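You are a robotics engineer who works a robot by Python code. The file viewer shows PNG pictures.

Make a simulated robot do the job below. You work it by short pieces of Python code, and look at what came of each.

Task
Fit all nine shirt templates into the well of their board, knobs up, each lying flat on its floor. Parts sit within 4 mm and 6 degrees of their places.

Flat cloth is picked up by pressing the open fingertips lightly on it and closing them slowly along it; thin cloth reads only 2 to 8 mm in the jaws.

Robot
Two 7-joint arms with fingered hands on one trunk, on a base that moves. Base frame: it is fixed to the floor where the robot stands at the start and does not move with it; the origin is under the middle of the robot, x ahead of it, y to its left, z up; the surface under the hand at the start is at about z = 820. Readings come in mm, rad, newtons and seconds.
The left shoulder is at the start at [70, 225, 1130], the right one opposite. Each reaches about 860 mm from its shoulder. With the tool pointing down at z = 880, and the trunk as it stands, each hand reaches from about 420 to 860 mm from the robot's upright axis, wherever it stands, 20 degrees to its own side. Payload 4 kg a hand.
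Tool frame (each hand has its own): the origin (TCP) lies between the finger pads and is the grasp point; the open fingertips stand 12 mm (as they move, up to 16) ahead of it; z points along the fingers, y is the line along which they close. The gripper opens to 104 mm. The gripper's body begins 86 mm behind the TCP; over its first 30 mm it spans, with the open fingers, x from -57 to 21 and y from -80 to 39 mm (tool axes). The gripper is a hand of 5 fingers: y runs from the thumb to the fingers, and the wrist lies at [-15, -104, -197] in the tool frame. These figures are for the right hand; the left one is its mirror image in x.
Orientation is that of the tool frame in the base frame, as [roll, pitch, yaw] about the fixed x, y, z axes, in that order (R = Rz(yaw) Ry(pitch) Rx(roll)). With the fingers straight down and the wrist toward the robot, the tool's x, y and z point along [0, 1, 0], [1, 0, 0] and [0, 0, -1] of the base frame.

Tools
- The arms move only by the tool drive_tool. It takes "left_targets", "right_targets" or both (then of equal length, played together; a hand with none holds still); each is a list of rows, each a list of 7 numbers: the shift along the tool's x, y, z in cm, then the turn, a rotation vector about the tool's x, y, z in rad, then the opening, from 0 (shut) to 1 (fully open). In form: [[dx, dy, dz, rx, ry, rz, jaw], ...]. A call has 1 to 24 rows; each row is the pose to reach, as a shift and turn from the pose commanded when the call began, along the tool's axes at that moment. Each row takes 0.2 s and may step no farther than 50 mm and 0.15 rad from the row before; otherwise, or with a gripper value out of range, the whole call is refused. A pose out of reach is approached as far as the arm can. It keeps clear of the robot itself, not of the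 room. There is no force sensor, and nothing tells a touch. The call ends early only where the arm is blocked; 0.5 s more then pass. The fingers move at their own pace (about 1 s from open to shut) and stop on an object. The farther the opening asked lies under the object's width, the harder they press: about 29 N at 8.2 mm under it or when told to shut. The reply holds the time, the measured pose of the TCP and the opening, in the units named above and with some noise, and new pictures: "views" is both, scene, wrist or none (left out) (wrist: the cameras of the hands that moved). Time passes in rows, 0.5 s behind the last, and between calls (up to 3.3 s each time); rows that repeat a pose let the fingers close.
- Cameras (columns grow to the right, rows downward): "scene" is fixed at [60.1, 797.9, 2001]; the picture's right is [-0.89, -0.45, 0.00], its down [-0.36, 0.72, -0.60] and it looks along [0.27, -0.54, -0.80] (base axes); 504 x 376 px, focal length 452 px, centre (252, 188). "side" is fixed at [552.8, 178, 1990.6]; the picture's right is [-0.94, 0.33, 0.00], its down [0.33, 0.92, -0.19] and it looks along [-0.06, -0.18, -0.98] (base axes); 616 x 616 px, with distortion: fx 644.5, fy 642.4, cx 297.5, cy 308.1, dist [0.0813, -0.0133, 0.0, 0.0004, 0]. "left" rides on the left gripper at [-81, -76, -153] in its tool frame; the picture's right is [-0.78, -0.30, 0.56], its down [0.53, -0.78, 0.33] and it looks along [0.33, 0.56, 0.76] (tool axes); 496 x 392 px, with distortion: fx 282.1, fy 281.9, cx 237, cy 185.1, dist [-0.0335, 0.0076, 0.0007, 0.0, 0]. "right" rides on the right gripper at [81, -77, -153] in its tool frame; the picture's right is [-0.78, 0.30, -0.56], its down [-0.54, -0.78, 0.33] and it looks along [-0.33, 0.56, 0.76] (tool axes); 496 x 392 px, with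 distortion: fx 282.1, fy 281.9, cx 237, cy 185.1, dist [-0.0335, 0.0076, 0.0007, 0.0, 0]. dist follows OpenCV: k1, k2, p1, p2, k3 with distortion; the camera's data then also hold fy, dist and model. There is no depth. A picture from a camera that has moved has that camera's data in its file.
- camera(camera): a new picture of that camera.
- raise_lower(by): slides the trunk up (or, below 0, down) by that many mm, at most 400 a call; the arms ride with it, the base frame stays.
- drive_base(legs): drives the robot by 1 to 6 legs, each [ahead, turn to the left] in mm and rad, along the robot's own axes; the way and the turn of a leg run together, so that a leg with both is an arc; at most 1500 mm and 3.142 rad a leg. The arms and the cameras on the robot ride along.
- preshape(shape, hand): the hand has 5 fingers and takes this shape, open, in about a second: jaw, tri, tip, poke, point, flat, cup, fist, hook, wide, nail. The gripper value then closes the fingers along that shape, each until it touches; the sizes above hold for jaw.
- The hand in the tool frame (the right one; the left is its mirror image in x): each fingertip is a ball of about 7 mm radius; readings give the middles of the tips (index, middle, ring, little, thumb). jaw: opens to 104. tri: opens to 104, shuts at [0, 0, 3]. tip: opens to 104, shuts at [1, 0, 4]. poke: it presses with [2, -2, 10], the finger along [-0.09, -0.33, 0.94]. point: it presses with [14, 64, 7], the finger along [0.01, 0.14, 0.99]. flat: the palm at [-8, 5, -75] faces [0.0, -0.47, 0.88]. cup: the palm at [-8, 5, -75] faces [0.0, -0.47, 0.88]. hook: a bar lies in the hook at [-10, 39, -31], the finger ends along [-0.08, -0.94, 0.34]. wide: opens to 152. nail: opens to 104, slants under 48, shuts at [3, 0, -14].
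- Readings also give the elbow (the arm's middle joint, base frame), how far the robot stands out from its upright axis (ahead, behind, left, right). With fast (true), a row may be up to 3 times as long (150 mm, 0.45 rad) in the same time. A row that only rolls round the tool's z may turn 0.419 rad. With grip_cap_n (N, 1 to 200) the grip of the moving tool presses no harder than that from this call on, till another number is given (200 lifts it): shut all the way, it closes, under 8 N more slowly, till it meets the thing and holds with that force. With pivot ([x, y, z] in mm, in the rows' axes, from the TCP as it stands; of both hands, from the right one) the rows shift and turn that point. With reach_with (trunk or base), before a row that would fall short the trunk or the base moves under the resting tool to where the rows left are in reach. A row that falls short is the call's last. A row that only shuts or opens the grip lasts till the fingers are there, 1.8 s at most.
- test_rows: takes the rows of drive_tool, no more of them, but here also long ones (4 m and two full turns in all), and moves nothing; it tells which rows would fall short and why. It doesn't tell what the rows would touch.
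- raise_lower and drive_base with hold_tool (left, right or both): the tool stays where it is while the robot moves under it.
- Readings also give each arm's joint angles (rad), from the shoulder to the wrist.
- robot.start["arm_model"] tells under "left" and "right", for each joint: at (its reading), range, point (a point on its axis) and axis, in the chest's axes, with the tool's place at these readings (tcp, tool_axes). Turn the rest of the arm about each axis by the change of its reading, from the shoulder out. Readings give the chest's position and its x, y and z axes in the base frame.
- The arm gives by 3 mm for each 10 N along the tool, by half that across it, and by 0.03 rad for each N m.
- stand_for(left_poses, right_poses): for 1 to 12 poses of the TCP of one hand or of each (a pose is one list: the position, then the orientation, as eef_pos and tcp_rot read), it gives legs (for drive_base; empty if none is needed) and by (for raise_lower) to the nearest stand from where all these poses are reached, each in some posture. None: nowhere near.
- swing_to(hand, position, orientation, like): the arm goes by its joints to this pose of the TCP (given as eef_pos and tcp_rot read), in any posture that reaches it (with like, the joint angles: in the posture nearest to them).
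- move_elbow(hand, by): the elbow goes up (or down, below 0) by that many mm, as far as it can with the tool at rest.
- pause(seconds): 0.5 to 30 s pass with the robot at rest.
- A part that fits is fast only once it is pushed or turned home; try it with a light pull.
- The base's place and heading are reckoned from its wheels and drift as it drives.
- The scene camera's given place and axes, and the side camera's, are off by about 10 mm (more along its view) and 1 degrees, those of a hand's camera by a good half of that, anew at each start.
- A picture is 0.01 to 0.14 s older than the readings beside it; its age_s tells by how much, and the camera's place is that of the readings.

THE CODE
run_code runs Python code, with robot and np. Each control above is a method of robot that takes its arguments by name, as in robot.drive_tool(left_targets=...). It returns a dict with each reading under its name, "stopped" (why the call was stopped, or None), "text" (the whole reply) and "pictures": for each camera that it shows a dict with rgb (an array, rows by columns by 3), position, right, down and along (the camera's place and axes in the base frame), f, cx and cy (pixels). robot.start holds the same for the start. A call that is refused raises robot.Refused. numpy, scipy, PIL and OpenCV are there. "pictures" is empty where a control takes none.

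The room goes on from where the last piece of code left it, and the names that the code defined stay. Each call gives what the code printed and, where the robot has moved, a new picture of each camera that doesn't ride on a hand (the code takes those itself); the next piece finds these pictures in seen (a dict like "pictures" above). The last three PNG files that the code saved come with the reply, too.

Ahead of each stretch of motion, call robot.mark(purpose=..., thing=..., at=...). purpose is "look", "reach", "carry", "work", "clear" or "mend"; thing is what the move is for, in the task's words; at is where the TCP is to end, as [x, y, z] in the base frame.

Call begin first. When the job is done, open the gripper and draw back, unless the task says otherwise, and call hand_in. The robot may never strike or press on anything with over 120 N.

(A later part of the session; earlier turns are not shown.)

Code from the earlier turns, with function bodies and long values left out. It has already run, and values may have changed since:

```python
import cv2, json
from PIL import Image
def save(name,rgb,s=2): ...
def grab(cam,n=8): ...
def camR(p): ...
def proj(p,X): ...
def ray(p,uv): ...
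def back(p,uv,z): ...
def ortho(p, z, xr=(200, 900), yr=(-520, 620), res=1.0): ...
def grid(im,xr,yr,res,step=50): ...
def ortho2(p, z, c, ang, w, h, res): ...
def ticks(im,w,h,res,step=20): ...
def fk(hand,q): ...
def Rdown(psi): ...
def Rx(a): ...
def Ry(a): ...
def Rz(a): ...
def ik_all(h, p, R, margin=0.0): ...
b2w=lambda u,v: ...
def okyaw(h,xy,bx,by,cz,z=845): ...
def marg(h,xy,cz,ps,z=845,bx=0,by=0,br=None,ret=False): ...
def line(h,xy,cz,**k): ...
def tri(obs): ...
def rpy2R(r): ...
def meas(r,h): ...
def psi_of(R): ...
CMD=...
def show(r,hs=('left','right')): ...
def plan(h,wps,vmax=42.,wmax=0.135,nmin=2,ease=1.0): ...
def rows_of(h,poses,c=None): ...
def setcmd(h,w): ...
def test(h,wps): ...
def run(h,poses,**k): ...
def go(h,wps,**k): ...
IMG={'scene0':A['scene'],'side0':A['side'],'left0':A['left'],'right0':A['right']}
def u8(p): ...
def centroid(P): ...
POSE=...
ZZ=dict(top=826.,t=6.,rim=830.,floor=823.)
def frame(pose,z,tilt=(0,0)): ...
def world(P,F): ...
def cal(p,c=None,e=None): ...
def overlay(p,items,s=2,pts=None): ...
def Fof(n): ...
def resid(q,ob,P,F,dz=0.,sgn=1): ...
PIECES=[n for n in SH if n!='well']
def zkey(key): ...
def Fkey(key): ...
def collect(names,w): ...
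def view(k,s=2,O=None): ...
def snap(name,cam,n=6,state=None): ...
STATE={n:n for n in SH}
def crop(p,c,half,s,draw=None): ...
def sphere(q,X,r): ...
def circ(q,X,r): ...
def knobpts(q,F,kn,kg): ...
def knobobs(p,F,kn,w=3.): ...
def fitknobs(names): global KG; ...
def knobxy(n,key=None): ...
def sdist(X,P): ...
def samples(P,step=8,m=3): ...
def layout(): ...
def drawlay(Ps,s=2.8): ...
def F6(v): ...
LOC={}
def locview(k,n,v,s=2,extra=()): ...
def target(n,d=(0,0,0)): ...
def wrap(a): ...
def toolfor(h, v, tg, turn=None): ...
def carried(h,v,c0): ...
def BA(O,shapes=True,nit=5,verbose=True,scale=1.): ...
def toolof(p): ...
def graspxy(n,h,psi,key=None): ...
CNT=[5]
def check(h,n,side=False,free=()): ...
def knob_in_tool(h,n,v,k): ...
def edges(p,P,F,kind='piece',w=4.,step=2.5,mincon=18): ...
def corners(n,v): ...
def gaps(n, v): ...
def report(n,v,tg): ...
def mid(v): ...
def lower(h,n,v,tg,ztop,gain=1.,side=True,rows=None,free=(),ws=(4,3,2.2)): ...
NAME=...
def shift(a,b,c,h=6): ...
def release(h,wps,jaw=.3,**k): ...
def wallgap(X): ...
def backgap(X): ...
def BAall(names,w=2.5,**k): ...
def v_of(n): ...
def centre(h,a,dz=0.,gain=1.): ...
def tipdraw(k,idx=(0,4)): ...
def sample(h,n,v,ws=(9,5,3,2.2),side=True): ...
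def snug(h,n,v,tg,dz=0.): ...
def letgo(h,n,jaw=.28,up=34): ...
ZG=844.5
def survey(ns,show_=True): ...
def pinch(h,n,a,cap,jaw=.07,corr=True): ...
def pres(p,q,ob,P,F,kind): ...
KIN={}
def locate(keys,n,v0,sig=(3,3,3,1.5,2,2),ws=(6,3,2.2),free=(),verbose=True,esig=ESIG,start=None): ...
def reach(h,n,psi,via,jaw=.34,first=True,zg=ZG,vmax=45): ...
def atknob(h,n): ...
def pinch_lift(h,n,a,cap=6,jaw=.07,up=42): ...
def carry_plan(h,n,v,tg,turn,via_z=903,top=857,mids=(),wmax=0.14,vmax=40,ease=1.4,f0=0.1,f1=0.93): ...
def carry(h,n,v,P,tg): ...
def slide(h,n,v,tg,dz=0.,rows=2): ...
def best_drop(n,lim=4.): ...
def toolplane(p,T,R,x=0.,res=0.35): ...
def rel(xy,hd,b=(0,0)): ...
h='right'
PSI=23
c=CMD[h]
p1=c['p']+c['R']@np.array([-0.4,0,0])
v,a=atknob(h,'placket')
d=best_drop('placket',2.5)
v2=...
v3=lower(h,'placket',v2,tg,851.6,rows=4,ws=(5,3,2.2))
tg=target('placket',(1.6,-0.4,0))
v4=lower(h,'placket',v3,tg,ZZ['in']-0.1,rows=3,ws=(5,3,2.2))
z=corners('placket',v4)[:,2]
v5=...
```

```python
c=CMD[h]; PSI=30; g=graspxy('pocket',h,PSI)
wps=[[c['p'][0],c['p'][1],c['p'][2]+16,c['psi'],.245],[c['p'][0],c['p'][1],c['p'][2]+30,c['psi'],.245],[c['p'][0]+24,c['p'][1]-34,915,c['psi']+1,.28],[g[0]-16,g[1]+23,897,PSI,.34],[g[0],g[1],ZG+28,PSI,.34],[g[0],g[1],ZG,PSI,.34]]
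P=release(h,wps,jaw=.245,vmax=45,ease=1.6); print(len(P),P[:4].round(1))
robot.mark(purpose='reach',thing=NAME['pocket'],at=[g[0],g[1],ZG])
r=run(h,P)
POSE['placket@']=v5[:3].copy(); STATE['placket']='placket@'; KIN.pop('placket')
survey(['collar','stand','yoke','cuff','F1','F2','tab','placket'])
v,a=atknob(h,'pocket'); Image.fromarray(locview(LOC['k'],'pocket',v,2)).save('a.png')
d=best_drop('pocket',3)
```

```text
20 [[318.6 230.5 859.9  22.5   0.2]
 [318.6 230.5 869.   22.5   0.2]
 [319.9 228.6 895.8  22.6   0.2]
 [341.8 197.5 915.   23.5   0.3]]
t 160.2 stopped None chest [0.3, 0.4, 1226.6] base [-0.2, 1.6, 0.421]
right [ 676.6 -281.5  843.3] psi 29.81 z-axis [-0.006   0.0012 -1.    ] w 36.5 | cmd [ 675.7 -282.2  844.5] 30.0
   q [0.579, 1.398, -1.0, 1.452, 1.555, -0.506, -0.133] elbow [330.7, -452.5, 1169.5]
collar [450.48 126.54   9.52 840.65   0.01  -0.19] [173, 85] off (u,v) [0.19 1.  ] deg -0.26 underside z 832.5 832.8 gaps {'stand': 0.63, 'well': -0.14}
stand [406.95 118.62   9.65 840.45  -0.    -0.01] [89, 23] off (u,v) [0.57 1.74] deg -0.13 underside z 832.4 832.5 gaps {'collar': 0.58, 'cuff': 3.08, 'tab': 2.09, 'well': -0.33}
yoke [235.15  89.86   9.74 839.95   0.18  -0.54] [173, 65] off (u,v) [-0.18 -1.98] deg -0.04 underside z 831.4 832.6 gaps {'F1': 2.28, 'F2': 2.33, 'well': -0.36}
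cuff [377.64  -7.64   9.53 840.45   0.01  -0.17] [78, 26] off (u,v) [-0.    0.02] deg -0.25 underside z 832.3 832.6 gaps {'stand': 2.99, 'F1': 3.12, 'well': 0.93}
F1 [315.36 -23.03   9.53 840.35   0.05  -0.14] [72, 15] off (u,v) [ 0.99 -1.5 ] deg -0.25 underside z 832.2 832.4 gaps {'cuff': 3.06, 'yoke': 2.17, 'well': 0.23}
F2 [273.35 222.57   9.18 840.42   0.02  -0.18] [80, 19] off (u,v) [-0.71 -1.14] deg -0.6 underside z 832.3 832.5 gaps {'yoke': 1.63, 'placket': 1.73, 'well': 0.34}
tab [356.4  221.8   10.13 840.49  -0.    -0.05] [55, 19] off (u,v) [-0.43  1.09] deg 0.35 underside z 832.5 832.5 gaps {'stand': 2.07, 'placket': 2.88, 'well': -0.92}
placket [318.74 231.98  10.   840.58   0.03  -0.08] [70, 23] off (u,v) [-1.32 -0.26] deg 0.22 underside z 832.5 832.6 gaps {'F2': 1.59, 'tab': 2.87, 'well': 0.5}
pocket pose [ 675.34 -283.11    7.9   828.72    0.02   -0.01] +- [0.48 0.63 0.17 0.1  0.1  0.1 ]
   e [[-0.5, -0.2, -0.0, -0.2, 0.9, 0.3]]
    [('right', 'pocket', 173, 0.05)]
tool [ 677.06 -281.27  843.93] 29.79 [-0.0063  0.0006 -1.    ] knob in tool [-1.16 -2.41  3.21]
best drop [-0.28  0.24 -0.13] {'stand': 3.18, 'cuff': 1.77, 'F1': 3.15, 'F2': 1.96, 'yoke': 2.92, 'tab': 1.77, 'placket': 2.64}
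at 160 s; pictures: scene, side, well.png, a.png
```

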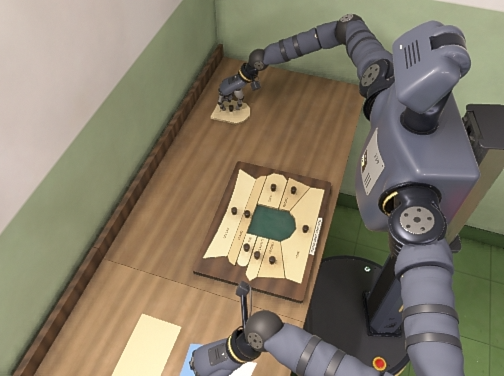

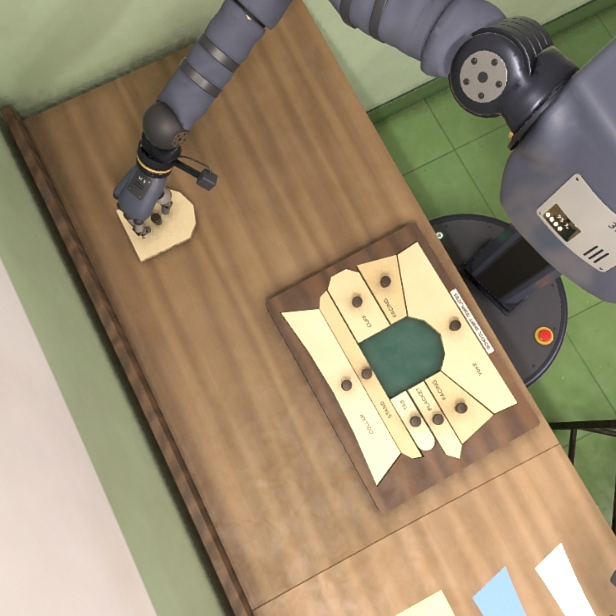

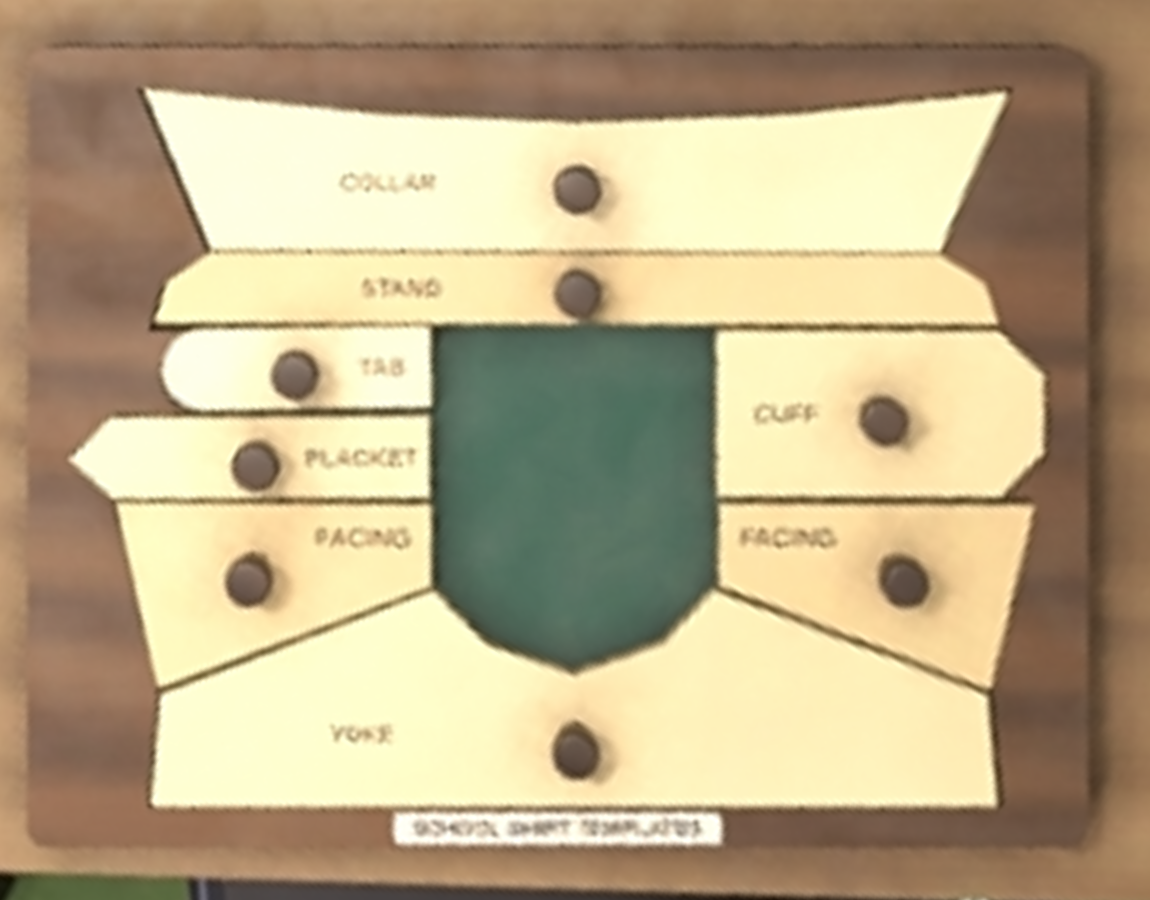

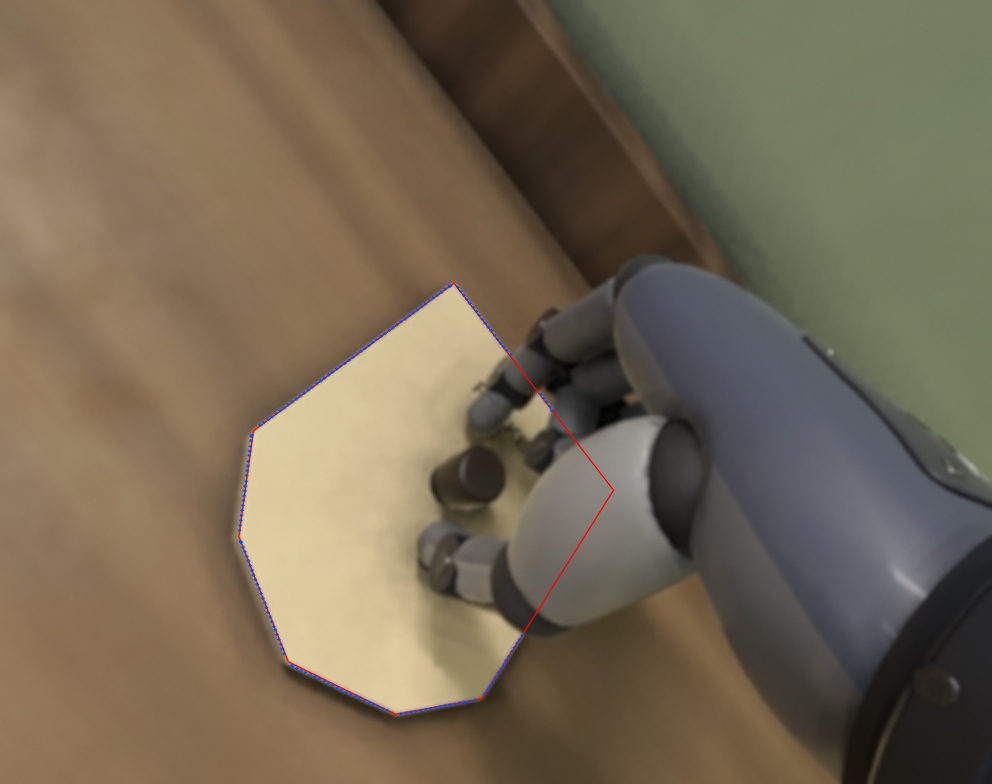

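```python
v,ok=pinch_lift(h,'pocket',a)
if ok:
    tg=target('pocket',d); P=carry_plan(h,'pocket',v,tg,2,via_z=908,ease=1.7,vmax=42,top=870); print(P[[0,1,2,3,-4,-3,-2,-1]].round(1))
    v2=carry(h,'pocket',v,P,tg)
```

```text
t 161.5 stopped None chest [0.2, 0.3, 1226.6] base [-0.2, 1.6, 0.421]
right [ 675.4 -284.5  842.8] psi 29.81 z-axis [-0.005  -0.0005 -1.    ] w 18.6 | cmd [ 674.9 -284.   844.5] 30.0
   q [0.574, 1.403, -1.002, 1.454, 1.564, -0.501, -0.14] elbow [334.2, -451.8, 1172.9]
[0.7, 14.3, 4.2] [-0.3, -15.8, 1.8]
pocket pose [ 674.44 -282.28    8.17  828.85    0.09   -0.05] +- [0.73 0.75 0.22 0.28 0.24 0.23]
   e [[-0.4, 0.2, 0.6, 0.4, 0.6, 0.0]]
    [('right', 'pocket', 179, 0.04)]
tool [ 676.   -282.89  843.83] 29.83 [-0.0036 -0.0005 -1.    ] knob in tool [ 0.89 -1.08  2.99]
grip ok True
17
[[ 674.9 -284.   852.7   30.     0.1]
 [ 673.1 -281.9  876.8   30.     0.1]
 [ 658.5 -265.5  908.    30.2    0.1]
 [ 630.9 -234.4  908.    30.3    0.1]
 [ 356.6   74.7  905.7   31.3    0.1]
 [ 338.3   95.4  903.8   31.4    0.1]
 [ 331.8  102.7  890.5   31.5    0.1]
 [ 330.1  104.7  885.7   31.5    0.1]]
t 165.3 stopped None chest [-0.8, -1.3, 1227.2] base [-0.2, 1.6, 0.421]
right [329.3 104.5 884.2] psi 31.58 z-axis [ 0.0021 -0.0022 -1.    ] w 17.5 | cmd [330.1 104.7 885.7] 31.48
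   q [0.642, 0.489, -1.365, 2.381, 0.112, -1.824, 1.319] elbow [379.7, -225.9, 989.9]
expected [329.58 106.31   9.65 870.     0.09  -0.05]
pocket pose [327.61 105.91  10.66 868.65  -0.69   0.36] +- [0.15 0.15 0.2  0.3  0.51 0.43]
   e [[0.2, 0.2, -0.6, -0.5, 0.4, -0.6]]
    [('right', 'pocket', 169, 0.08), ('right', 'collar', 141, 0.23), ('right', 'stand', 134, 0.32), ('right', 'cuff', 75, 0.14), ('right', 'F1', 42, 0.06), ('right', 'F2', 133, 0.21), ('right', 'yoke', 101, 0.11), ('right', 'tab', 67, 0.24), ('right', 'placket', 147, 0.14), ('side', 'pocket', 69, 0.11)]
tool [328.96 105.58 884.82] 31.56 [ 0.0045 -0.0021 -1.    ] knob in tool [ 0.69 -0.86  4.16]
off (u,v) [ 0.07 -2.01] deg 1.02 underside z 859.5 861.6 gaps {'stand': 4.33, 'cuff': 1.55, 'F1': 2.3, 'F2': 2.23, 'yoke': 1.29, 'tab': 1.01, 'placket': 2.42}
at 165 s; pictures: scene, side, a.png
```

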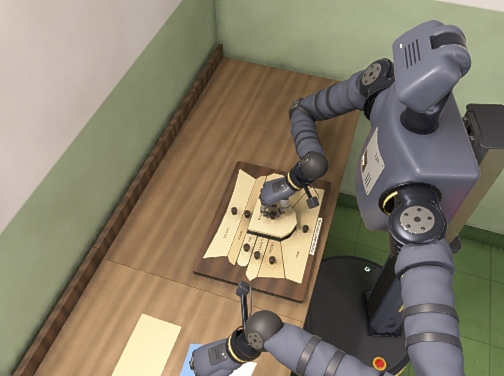

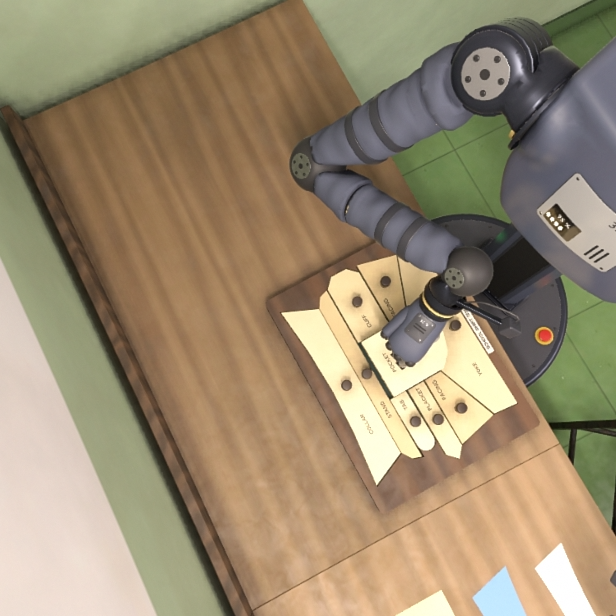

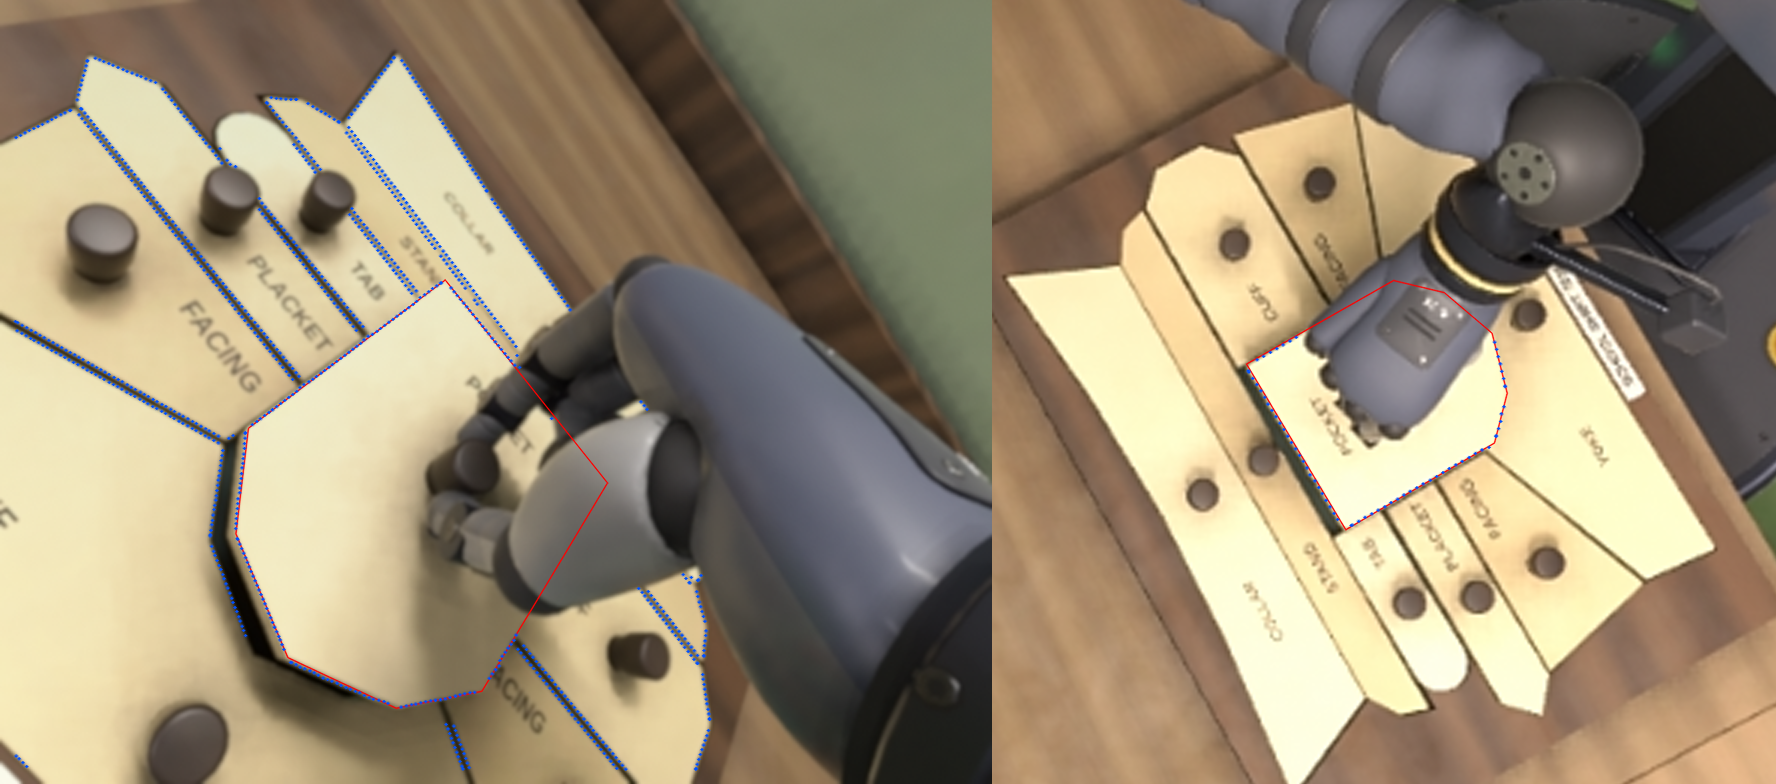

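```python
v3=lower(h,'pocket',v2,tg,851.5,rows=4,gain=0.85,ws=(5,3,2.2))
if min(gaps('pocket',v3).values())>0.7:
    v4=lower(h,'pocket',v3,tg,ZZ['in']-0.3,gain=0.6,rows=3,ws=(5,3,2.2)); report('pocket',v4,target('pocket'))
Image.fromarray(locview(LOC['k'],'pocket',v4 if min(gaps('pocket',v3).values())>0.7 else v3,2)).save('a.png')
```

```text
t 166.4 stopped None chest [-0.7, -1.4, 1227.2] base [-0.2, 1.6, 0.421]
right [330.9 105.6 867.5] psi 30.72 z-axis [ 0.0034 -0.0026 -1.    ] w 17.5 | cmd [331.7 105.  868.5] 30.61
   q [0.616, 0.499, -1.382, 2.344, 0.077, -1.782, 1.332] elbow [375.5, -233.4, 984.0]
pocket pose [329.55 106.45   9.89 851.95  -1.13   0.43] +- [0.15 0.14 0.2  0.27 0.44 0.41]
   e [[-1.5, -1.2, 0.7, -2.0, 0.4, -0.3]]
    [('right', 'pocket', 175, 0.07), ('right', 'collar', 141, 0.22), ('right', 'stand', 139, 0.41), ('right', 'cuff', 80, 0.11), ('right', 'F1', 44, 0.08), ('right', 'F2', 137, 0.17), ('right', 'yoke', 117, 0.22), ('right', 'tab', 74, 0.21), ('right', 'placket', 158, 0.11), ('side', 'pocket', 68, 0.06)]
tool [330.93 105.92 868.13] 30.76 [ 0.002  -0.0021 -1.    ] knob in tool [ 0.94 -0.74  4.17]
off (u,v) [-0.14 -0.01] deg 0.24 underside z 842.3 845.4 gaps {'stand': 3.09, 'cuff': 1.75, 'F1': 2.99, 'F2': 2.01, 'yoke': 2.94, 'tab': 1.66, 'placket': 2.68}
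t 167.3 stopped None chest [-0.8, -1.5, 1227.2] base [-0.2, 1.6, 0.421]
right [332.  105.4 855.7] psi 30.72 z-axis [ 0.0043 -0.0021 -1.    ] w 17.4 | cmd [331.8 105.  856.7] 30.47
   q [0.599, 0.51, -1.396, 2.32, 0.052, -1.744, 1.335] elbow [367.9, -238.0, 984.3]
pocket pose [329.6  106.32   9.69 840.32   0.23   0.12] +- [0.13 0.13 0.19 0.26 0.4  0.38]
   e [[-0.6, 0.4, -1.7, -2.1, -0.9, -0.8]]
    [('right', 'pocket', 175, 0.06), ('right', 'collar', 147, 0.2), ('right', 'stand', 130, 0.45), ('right', 'cuff', 75, 0.09), ('right', 'F1', 70, 0.06), ('right', 'F2', 142, 0.2), ('right', 'yoke', 153, 0.15), ('right', 'tab', 82, 0.21), ('right', 'placket', 153, 0.12), ('side', 'pocket', 68, 0.12)]
tool [331.07 105.42 856.11] 30.74 [ 0.0027 -0.0032 -1.    ] knob in tool [ 1.08 -0.83  3.78]
off (u,v) [0.   0.02] deg 0.04 underside z 832.0 832.6 gaps {'stand': 3.18, 'cuff': 1.79, 'F1': 3.15, 'F2': 1.94, 'yoke': 2.92, 'tab': 1.72, 'placket': 2.62}
off (u,v) [-0.27  0.26] deg -0.09 underside z 832.0 832.6 gaps {'stand': 3.18, 'cuff': 1.79, 'F1': 3.15, 'F2': 1.94, 'yoke': 2.92, 'tab': 1.72, 'placket': 2.62}
at 167 s; pictures: scene, side, a.png
```

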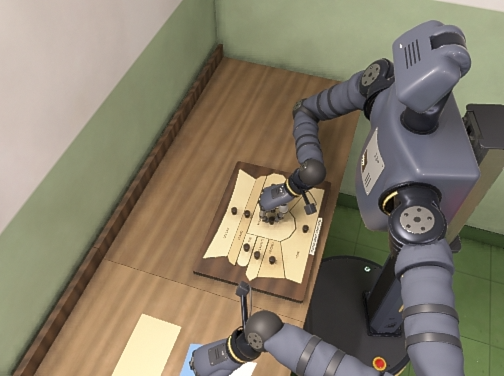

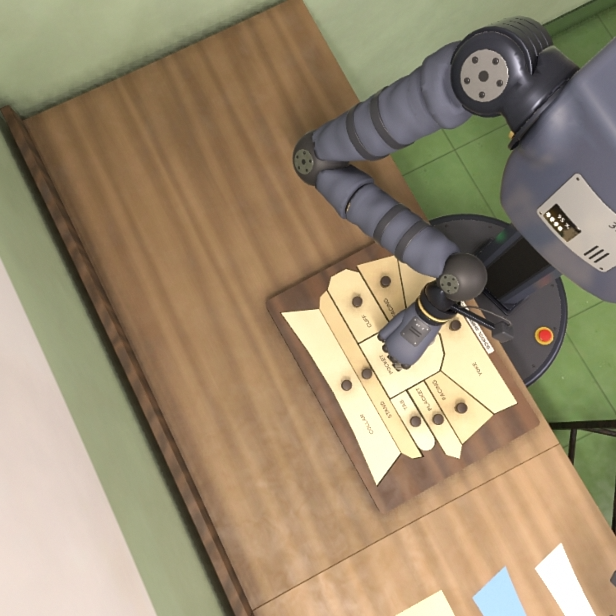

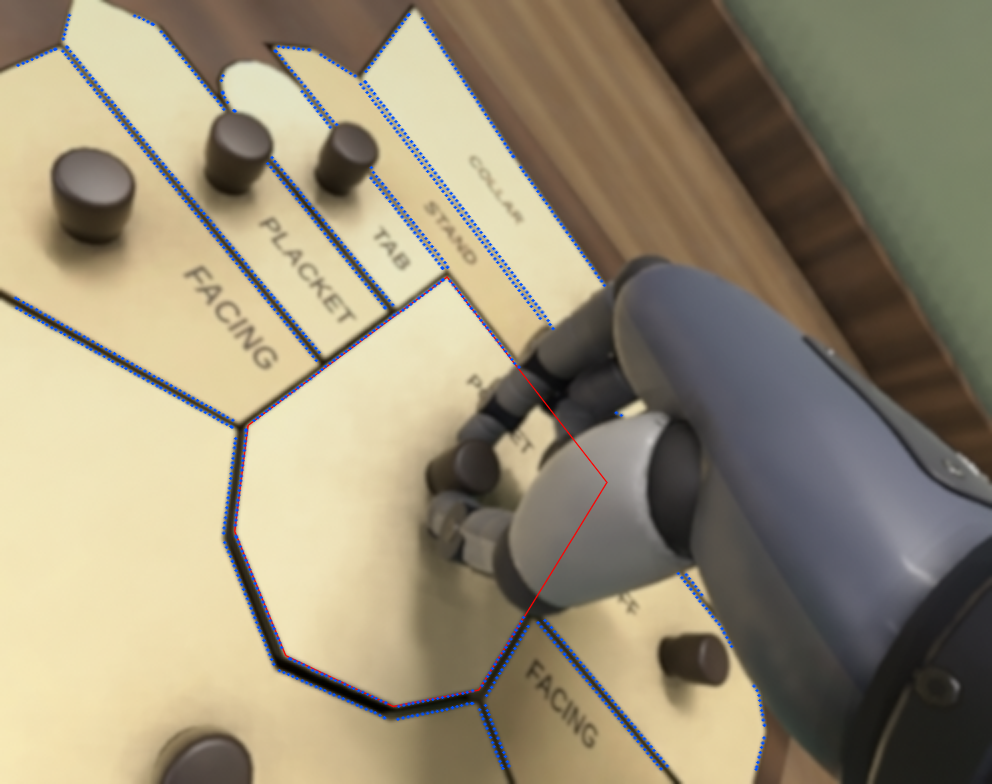

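```python
c=CMD[h]; W=[500,-230,1010,22,1.]
wps=[[c['p'][0],c['p'][1],c['p'][2]+32,c['psi'],.3],[c['p'][0]+20,c['p'][1]-36,930,c['psi']-1,.45],W]
P=release(h,wps,jaw=.3,vmax=42,ease=1.5); print(len(P))
robot.mark(purpose='clear',thing=NAME['pocket'],at=W[:3])
r=run(h,P)
POSE['pocket@']=v4[:3].copy(); STATE['pocket']='pocket@'; KIN.pop('pocket')
survey(PIECES)
# has the board stayed where it was?
p=IMG['side'+str(CNT[0])]; a_=ortho2(cal(IMG['side1']),ZZ['rim'],POSE['well'][:2],np.radians(POSE['well'][2]),480,380,0.5).astype(float); b_=ortho2(cal(p),ZZ['rim'],POSE['well'][:2],np.radians(POSE['well'][2]),480,380,0.5).astype(float)
sl=(slice(668,712),slice(310,620)); print('label shift mm',np.array(cv2.phaseCorrelate(a_[sl].mean(-1),b_[sl].mean(-1))[0])*0.5)
save('scene_end.png',u8(IMG['scene'+str(CNT[0])])[120:376,100:400],4)
```

```text
14
t 169.8 stopped None chest [-0.9, -1.2, 1227.1] base [-0.2, 1.6, 0.421]
right [353.   70.3 928.2] psi 29.40 z-axis [ 0.0023  0.0013 -1.    ] w 52.5 | cmd [ 500. -230. 1010.] 22.0
   q [0.675, 0.586, -1.223, 2.512, 0.248, -1.897, 1.297] elbow [391.3, -255.1, 1008.0]
!! time_s: 169.8
left_eef_pos: [254.5, 583.8, 985.3]
left_tcp_rot: [-3.141, -0.002, 2.255]
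left_gripper_width: 42.2
left_shape: tip
left_fingertips: [[-0.2, 26.7, 4.7], [8.4, -3.8, -47.7], [25.2, -6.7, -54.7], [37.3, -7.1, -61.5], [1.5, -27.9, 2.9]]
left_joint angles: [1.312, 1.567, -1.461, 2.094, 0.967, -1.026, 0.977]
left_elbow: [-144.4, 544.6, 1223.8]
right_eef_pos: [353.0, 70.3, 928.2]
right_tcp_rot: [3.139, 0.0, 2.084]
right_gripper_width: 52.5
right_shape: tip
right_fingertips: [[-1.1, 34.4, 3.8], [-8.6, -4.2, -48.5], [-24.8, -6.2, -55.0], [-35.8, -8.2, -61.9], [-0.6, -34.5, 2.7]]
right_joint angles: [0.675, 0.586, -1.223, 2.512, 0.248, -1.897, 1.297]
right_elbow: [391.3, -255.1, 1008.0]
right hand out of reach, approached as far as the arm can: row 5 (row 5: joint 4 at its end (1 is at the shoulder); short by 31.0 mm and 0.017 rad)
right joints allow a turn about the tool's z of: [0.175, 0.0]
trunk travel left (down, up): [-722.0, 218.0]
robot x, y, heading: [-0.2, 1.6, 0.421]
stands out: [523.0, 270.0, 621.0, 464.0]
chest position: [-0.9, -1.2, 1227.1]
chest axes: [[0.9128, 0.4083, -0.0001], [-0.4083, 0.9128, -0.0004], [0.0, 0.0004, 1.0]]
collar [450.47 126.54   9.5  840.59   0.03  -0.19] [174, 83] off (u,v) [0.19 0.99] deg -0.27 underside z 832.5 832.7 gaps {'stand': 0.58, 'well': -0.17}
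stand [407.2  118.59   9.63 840.38   0.    -0.01] [80, 9] off (u,v) [0.65 1.99] deg -0.14 underside z 832.4 832.4 gaps {'collar': 0.34, 'pocket': 3.41, 'cuff': 3.24, 'tab': 2.4, 'well': -0.53}
pocket [330.03 106.17   9.73 840.11   0.19  -0.11] [75, 42] off (u,v) [-0.06  0.67] deg -0.05 underside z 831.8 832.4 gaps {'stand': 2.97, 'cuff': 1.57, 'F1': 2.9, 'F2': 2.17, 'yoke': 3.33, 'tab': 1.92, 'placket': 2.85}
cuff [377.43  -7.82   9.67 840.28   0.1   -0.09] [59, 7] off (u,v) [ 0.14 -0.21] deg -0.11 underside z 832.1 832.4 gaps {'stand': 3.46, 'pocket': 1.73, 'F1': 2.82, 'well': 0.92}
F1 [315.15 -22.89   9.56 840.42   0.02  -0.05] [38, 12] off (u,v) [ 0.81 -1.68] deg -0.22 underside z 832.4 832.5 gaps {'pocket': 2.73, 'cuff': 3.0, 'yoke': 1.96, 'well': 0.38}
F2 [273.31 222.81   9.18 840.26   0.01  -0.19] [79, 16] off (u,v) [-0.95 -1.14] deg -0.6 underside z 832.1 832.4 gaps {'pocket': 2.48, 'yoke': 1.72, 'placket': 1.6, 'well': 0.11}
yoke [235.09  89.82   9.72 839.88   0.13  -0.38] [126, 58] off (u,v) [-0.15 -2.05] deg -0.06 underside z 831.5 832.3 gaps {'pocket': 3.53, 'F1': 2.29, 'F2': 1.98, 'well': -0.52}
tab [356.29 222.48  10.09 840.41  -0.01  -0.06] [56, 15] off (u,v) [-1.11  1.09] deg 0.31 underside z 832.4 832.4 gaps {'stand': 2.43, 'pocket': 2.62, 'placket': 2.91, 'well': -1.1}
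placket [318.69 232.33   9.99 840.49   0.02  -0.08] [70, 19] off (u,v) [-1.67 -0.26] deg 0.21 underside z 832.5 832.5 gaps {'pocket': 3.26, 'F2': 1.61, 'tab': 2.87, 'well': 0.27}
label shift mm [-0.0034346   0.24899548]
at 170 s; pictures: scene, side, well.png, scene_end.png
```

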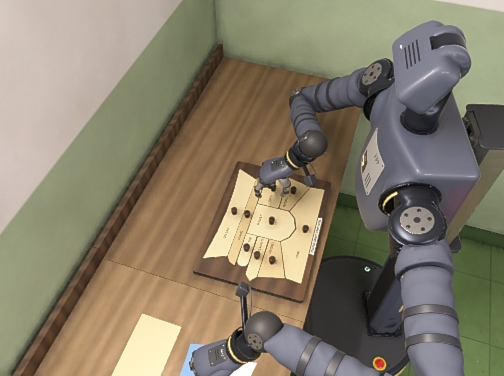

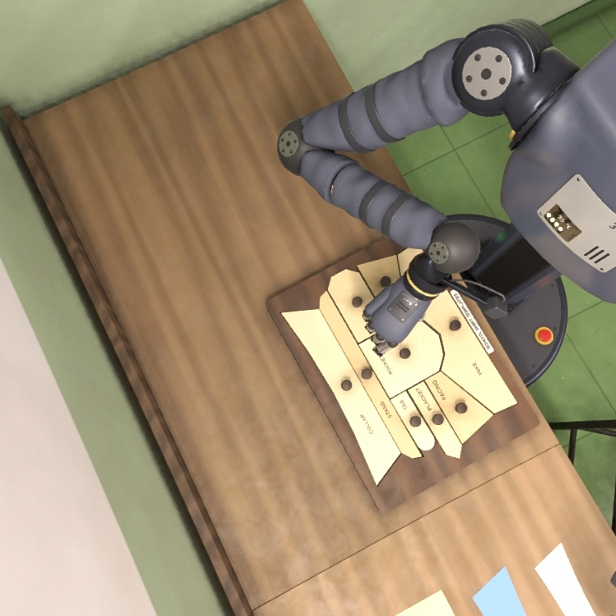

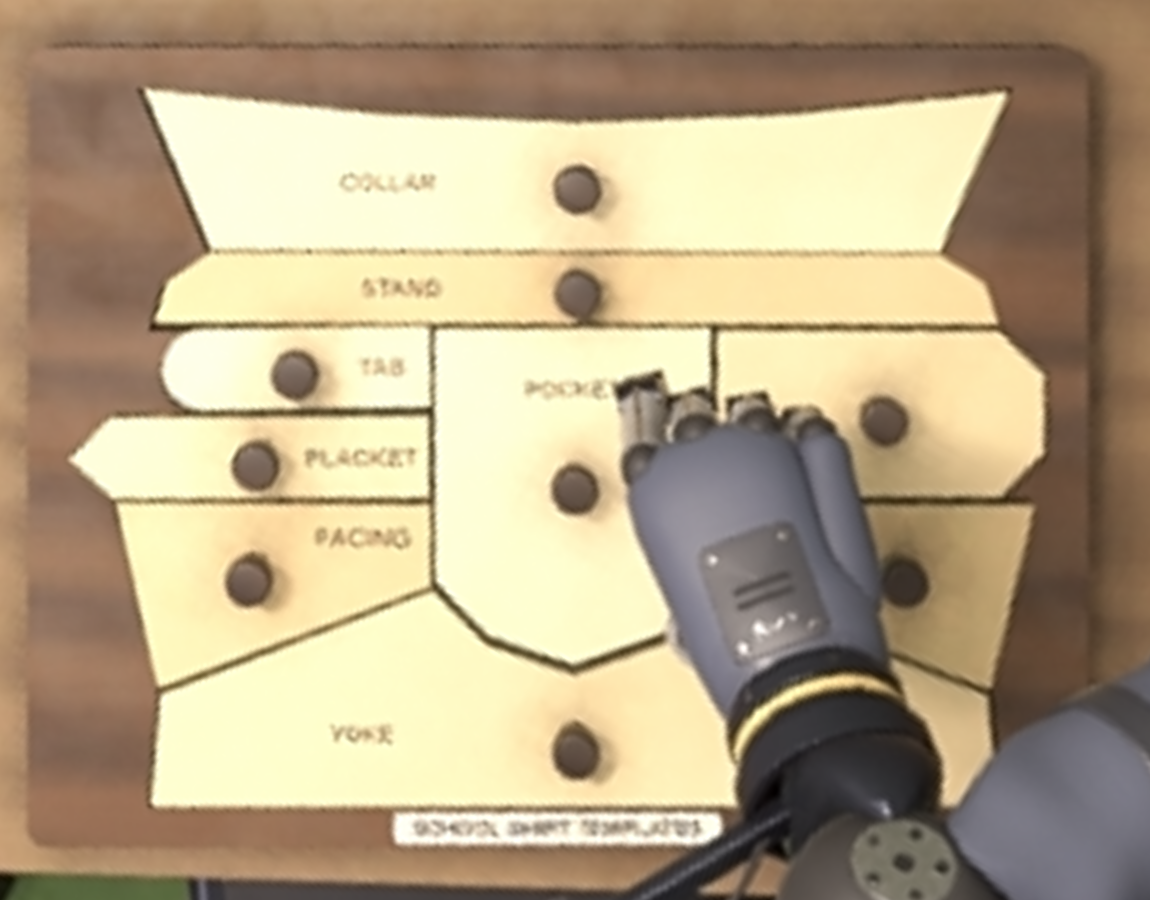

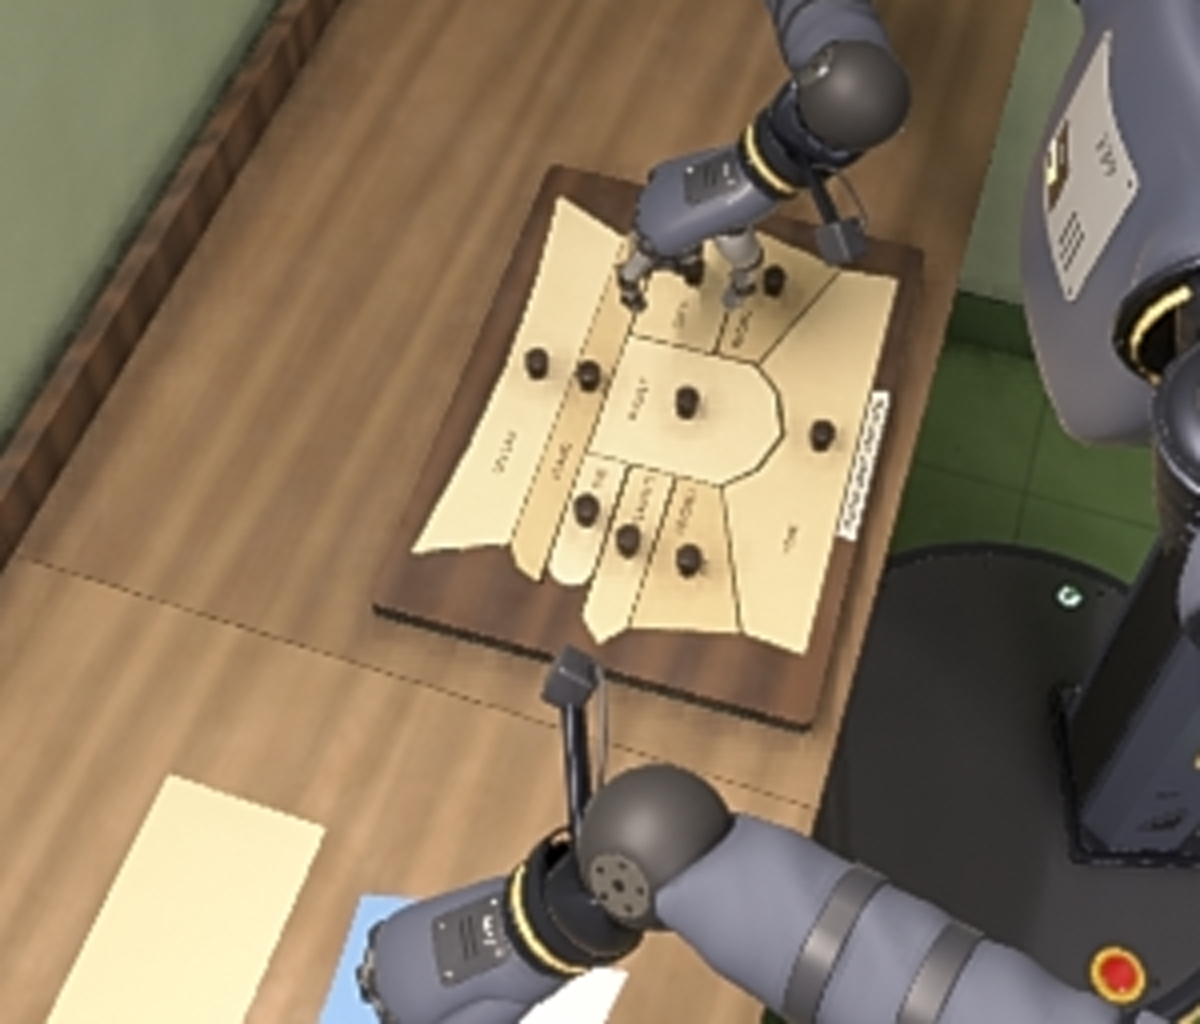

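```python
setcmd(h,[353.0,70.3,928.2,29.4,.5])
wps=[[470,45,955,28,.7],[600,-190,1000,22,1.]]
P=plan(h,wps,vmax=42,ease=1.5); t=robot.test_rows(right_targets=rows_of(h,P))['text']; print(t[:160])
if t.startswith('every row'):
    robot.mark(purpose='clear',thing=NAME['pocket'],at=wps[-1][:3])
    r=run(h,P); survey(PIECES)
```

```text
every row is in reach
right fingertips at the last pose, as now bent (base frame): [[631.0, -178.0, 997.0], [600.0, -200.0, 1049.0], [603.0, -216.0, 1056.0], [6
t 172.6 stopped None chest [-0.7, -0.8, 1228.6] base [-0.2, 1.6, 0.421]
right [ 599.7 -191.   999.7] psi 22.24 z-axis [ 0.0043 -0.0036 -1.    ] w 96.0 | cmd [ 600. -190. 1000.] 22.0
   q [0.611, 1.606, -0.731, 2.077, 1.145, -0.909, 0.675] elbow [304.2, -471.1, 1235.2]
collar [450.48 126.55   9.51 840.64   0.    -0.19] [174, 85] off (u,v) [0.18 1.  ] deg -0.26 underside z 832.5 832.8 gaps {'stand': 0.41, 'well': -0.15}
stand [407.2  118.56   9.63 840.38   0.01  -0.01] [83, 10] off (u,v) [0.68 1.98] deg -0.15 underside z 832.4 832.4 gaps {'collar': 0.39, 'pocket': 2.85, 'cuff': 3.38, 'tab': 2.41, 'well': -0.54}
pocket [330.02 106.47   9.66 839.98   0.21  -0.15] [97, 37] off (u,v) [-0.36  0.71] deg -0.12 underside z 831.7 832.3 gaps {'stand': 2.98, 'cuff': 1.91, 'F1': 3.11, 'F2': 2.15, 'yoke': 3.19, 'tab': 2.4, 'placket': 2.93}
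cuff [377.65  -7.99   9.57 840.28   0.09  -0.16] [78, 19] off (u,v) [ 0.35 -0.02] deg -0.21 underside z 832.1 832.5 gaps {'stand': 3.33, 'pocket': 2.19, 'F1': 3.21, 'well': 0.7}
F1 [315.35 -23.04   9.55 840.34   0.05  -0.14] [72, 11] off (u,v) [ 1.   -1.51] deg -0.23 underside z 832.2 832.4 gaps {'pocket': 3.33, 'cuff': 3.04, 'yoke': 2.55, 'well': 0.24}
F2 [273.3  222.82   9.2  840.25   0.    -0.19] [79, 16] off (u,v) [-0.96 -1.15] deg -0.58 underside z 832.1 832.4 gaps {'pocket': 2.14, 'yoke': 1.91, 'placket': 1.67, 'well': 0.11}
yoke [235.09  89.86   9.75 839.82   0.15  -0.55] [173, 55] off (u,v) [-0.19 -2.04] deg -0.03 underside z 831.3 832.4 gaps {'pocket': 3.33, 'F1': 2.36, 'F2': 1.94, 'well': -0.41}
tab [356.27 222.53  10.08 840.4   -0.01  -0.06] [56, 15] off (u,v) [-1.17  1.08] deg 0.31 underside z 832.4 832.4 gaps {'stand': 2.44, 'pocket': 2.41, 'placket': 2.88, 'well': -1.1}
placket [318.68 232.34   9.99 840.47   0.01  -0.09] [70, 18] off (u,v) [-1.68 -0.26] deg 0.21 underside z 832.4 832.5 gaps {'pocket': 2.92, 'F2': 1.62, 'tab': 2.88, 'well': 0.26}
at 177 s; pictures: scene, side, well.png
```

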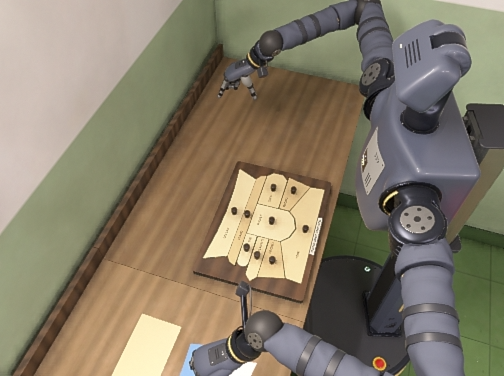

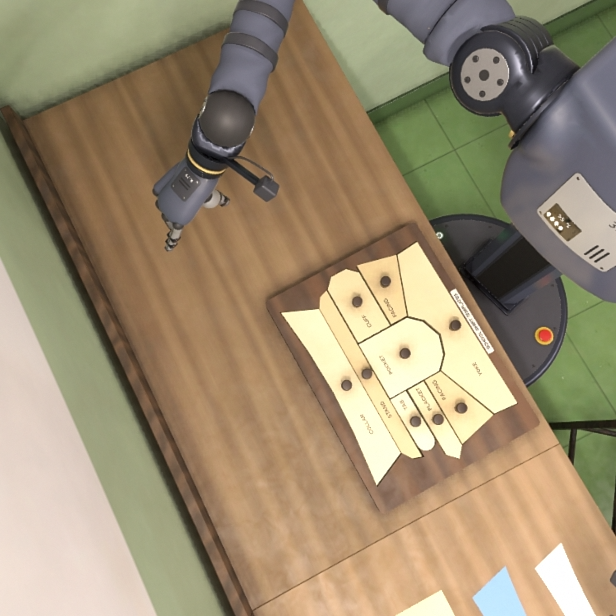

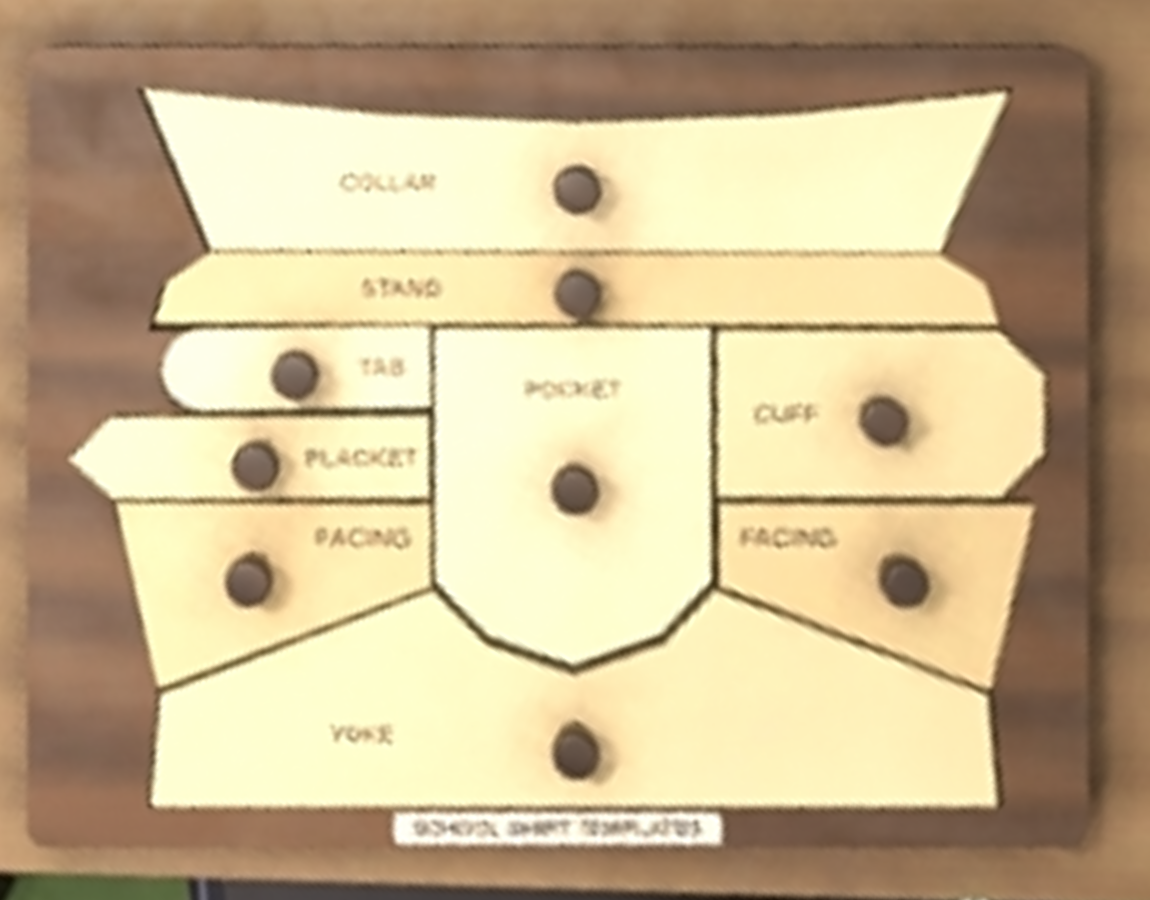

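Request:
hand_in()

```text
Handed in.
```

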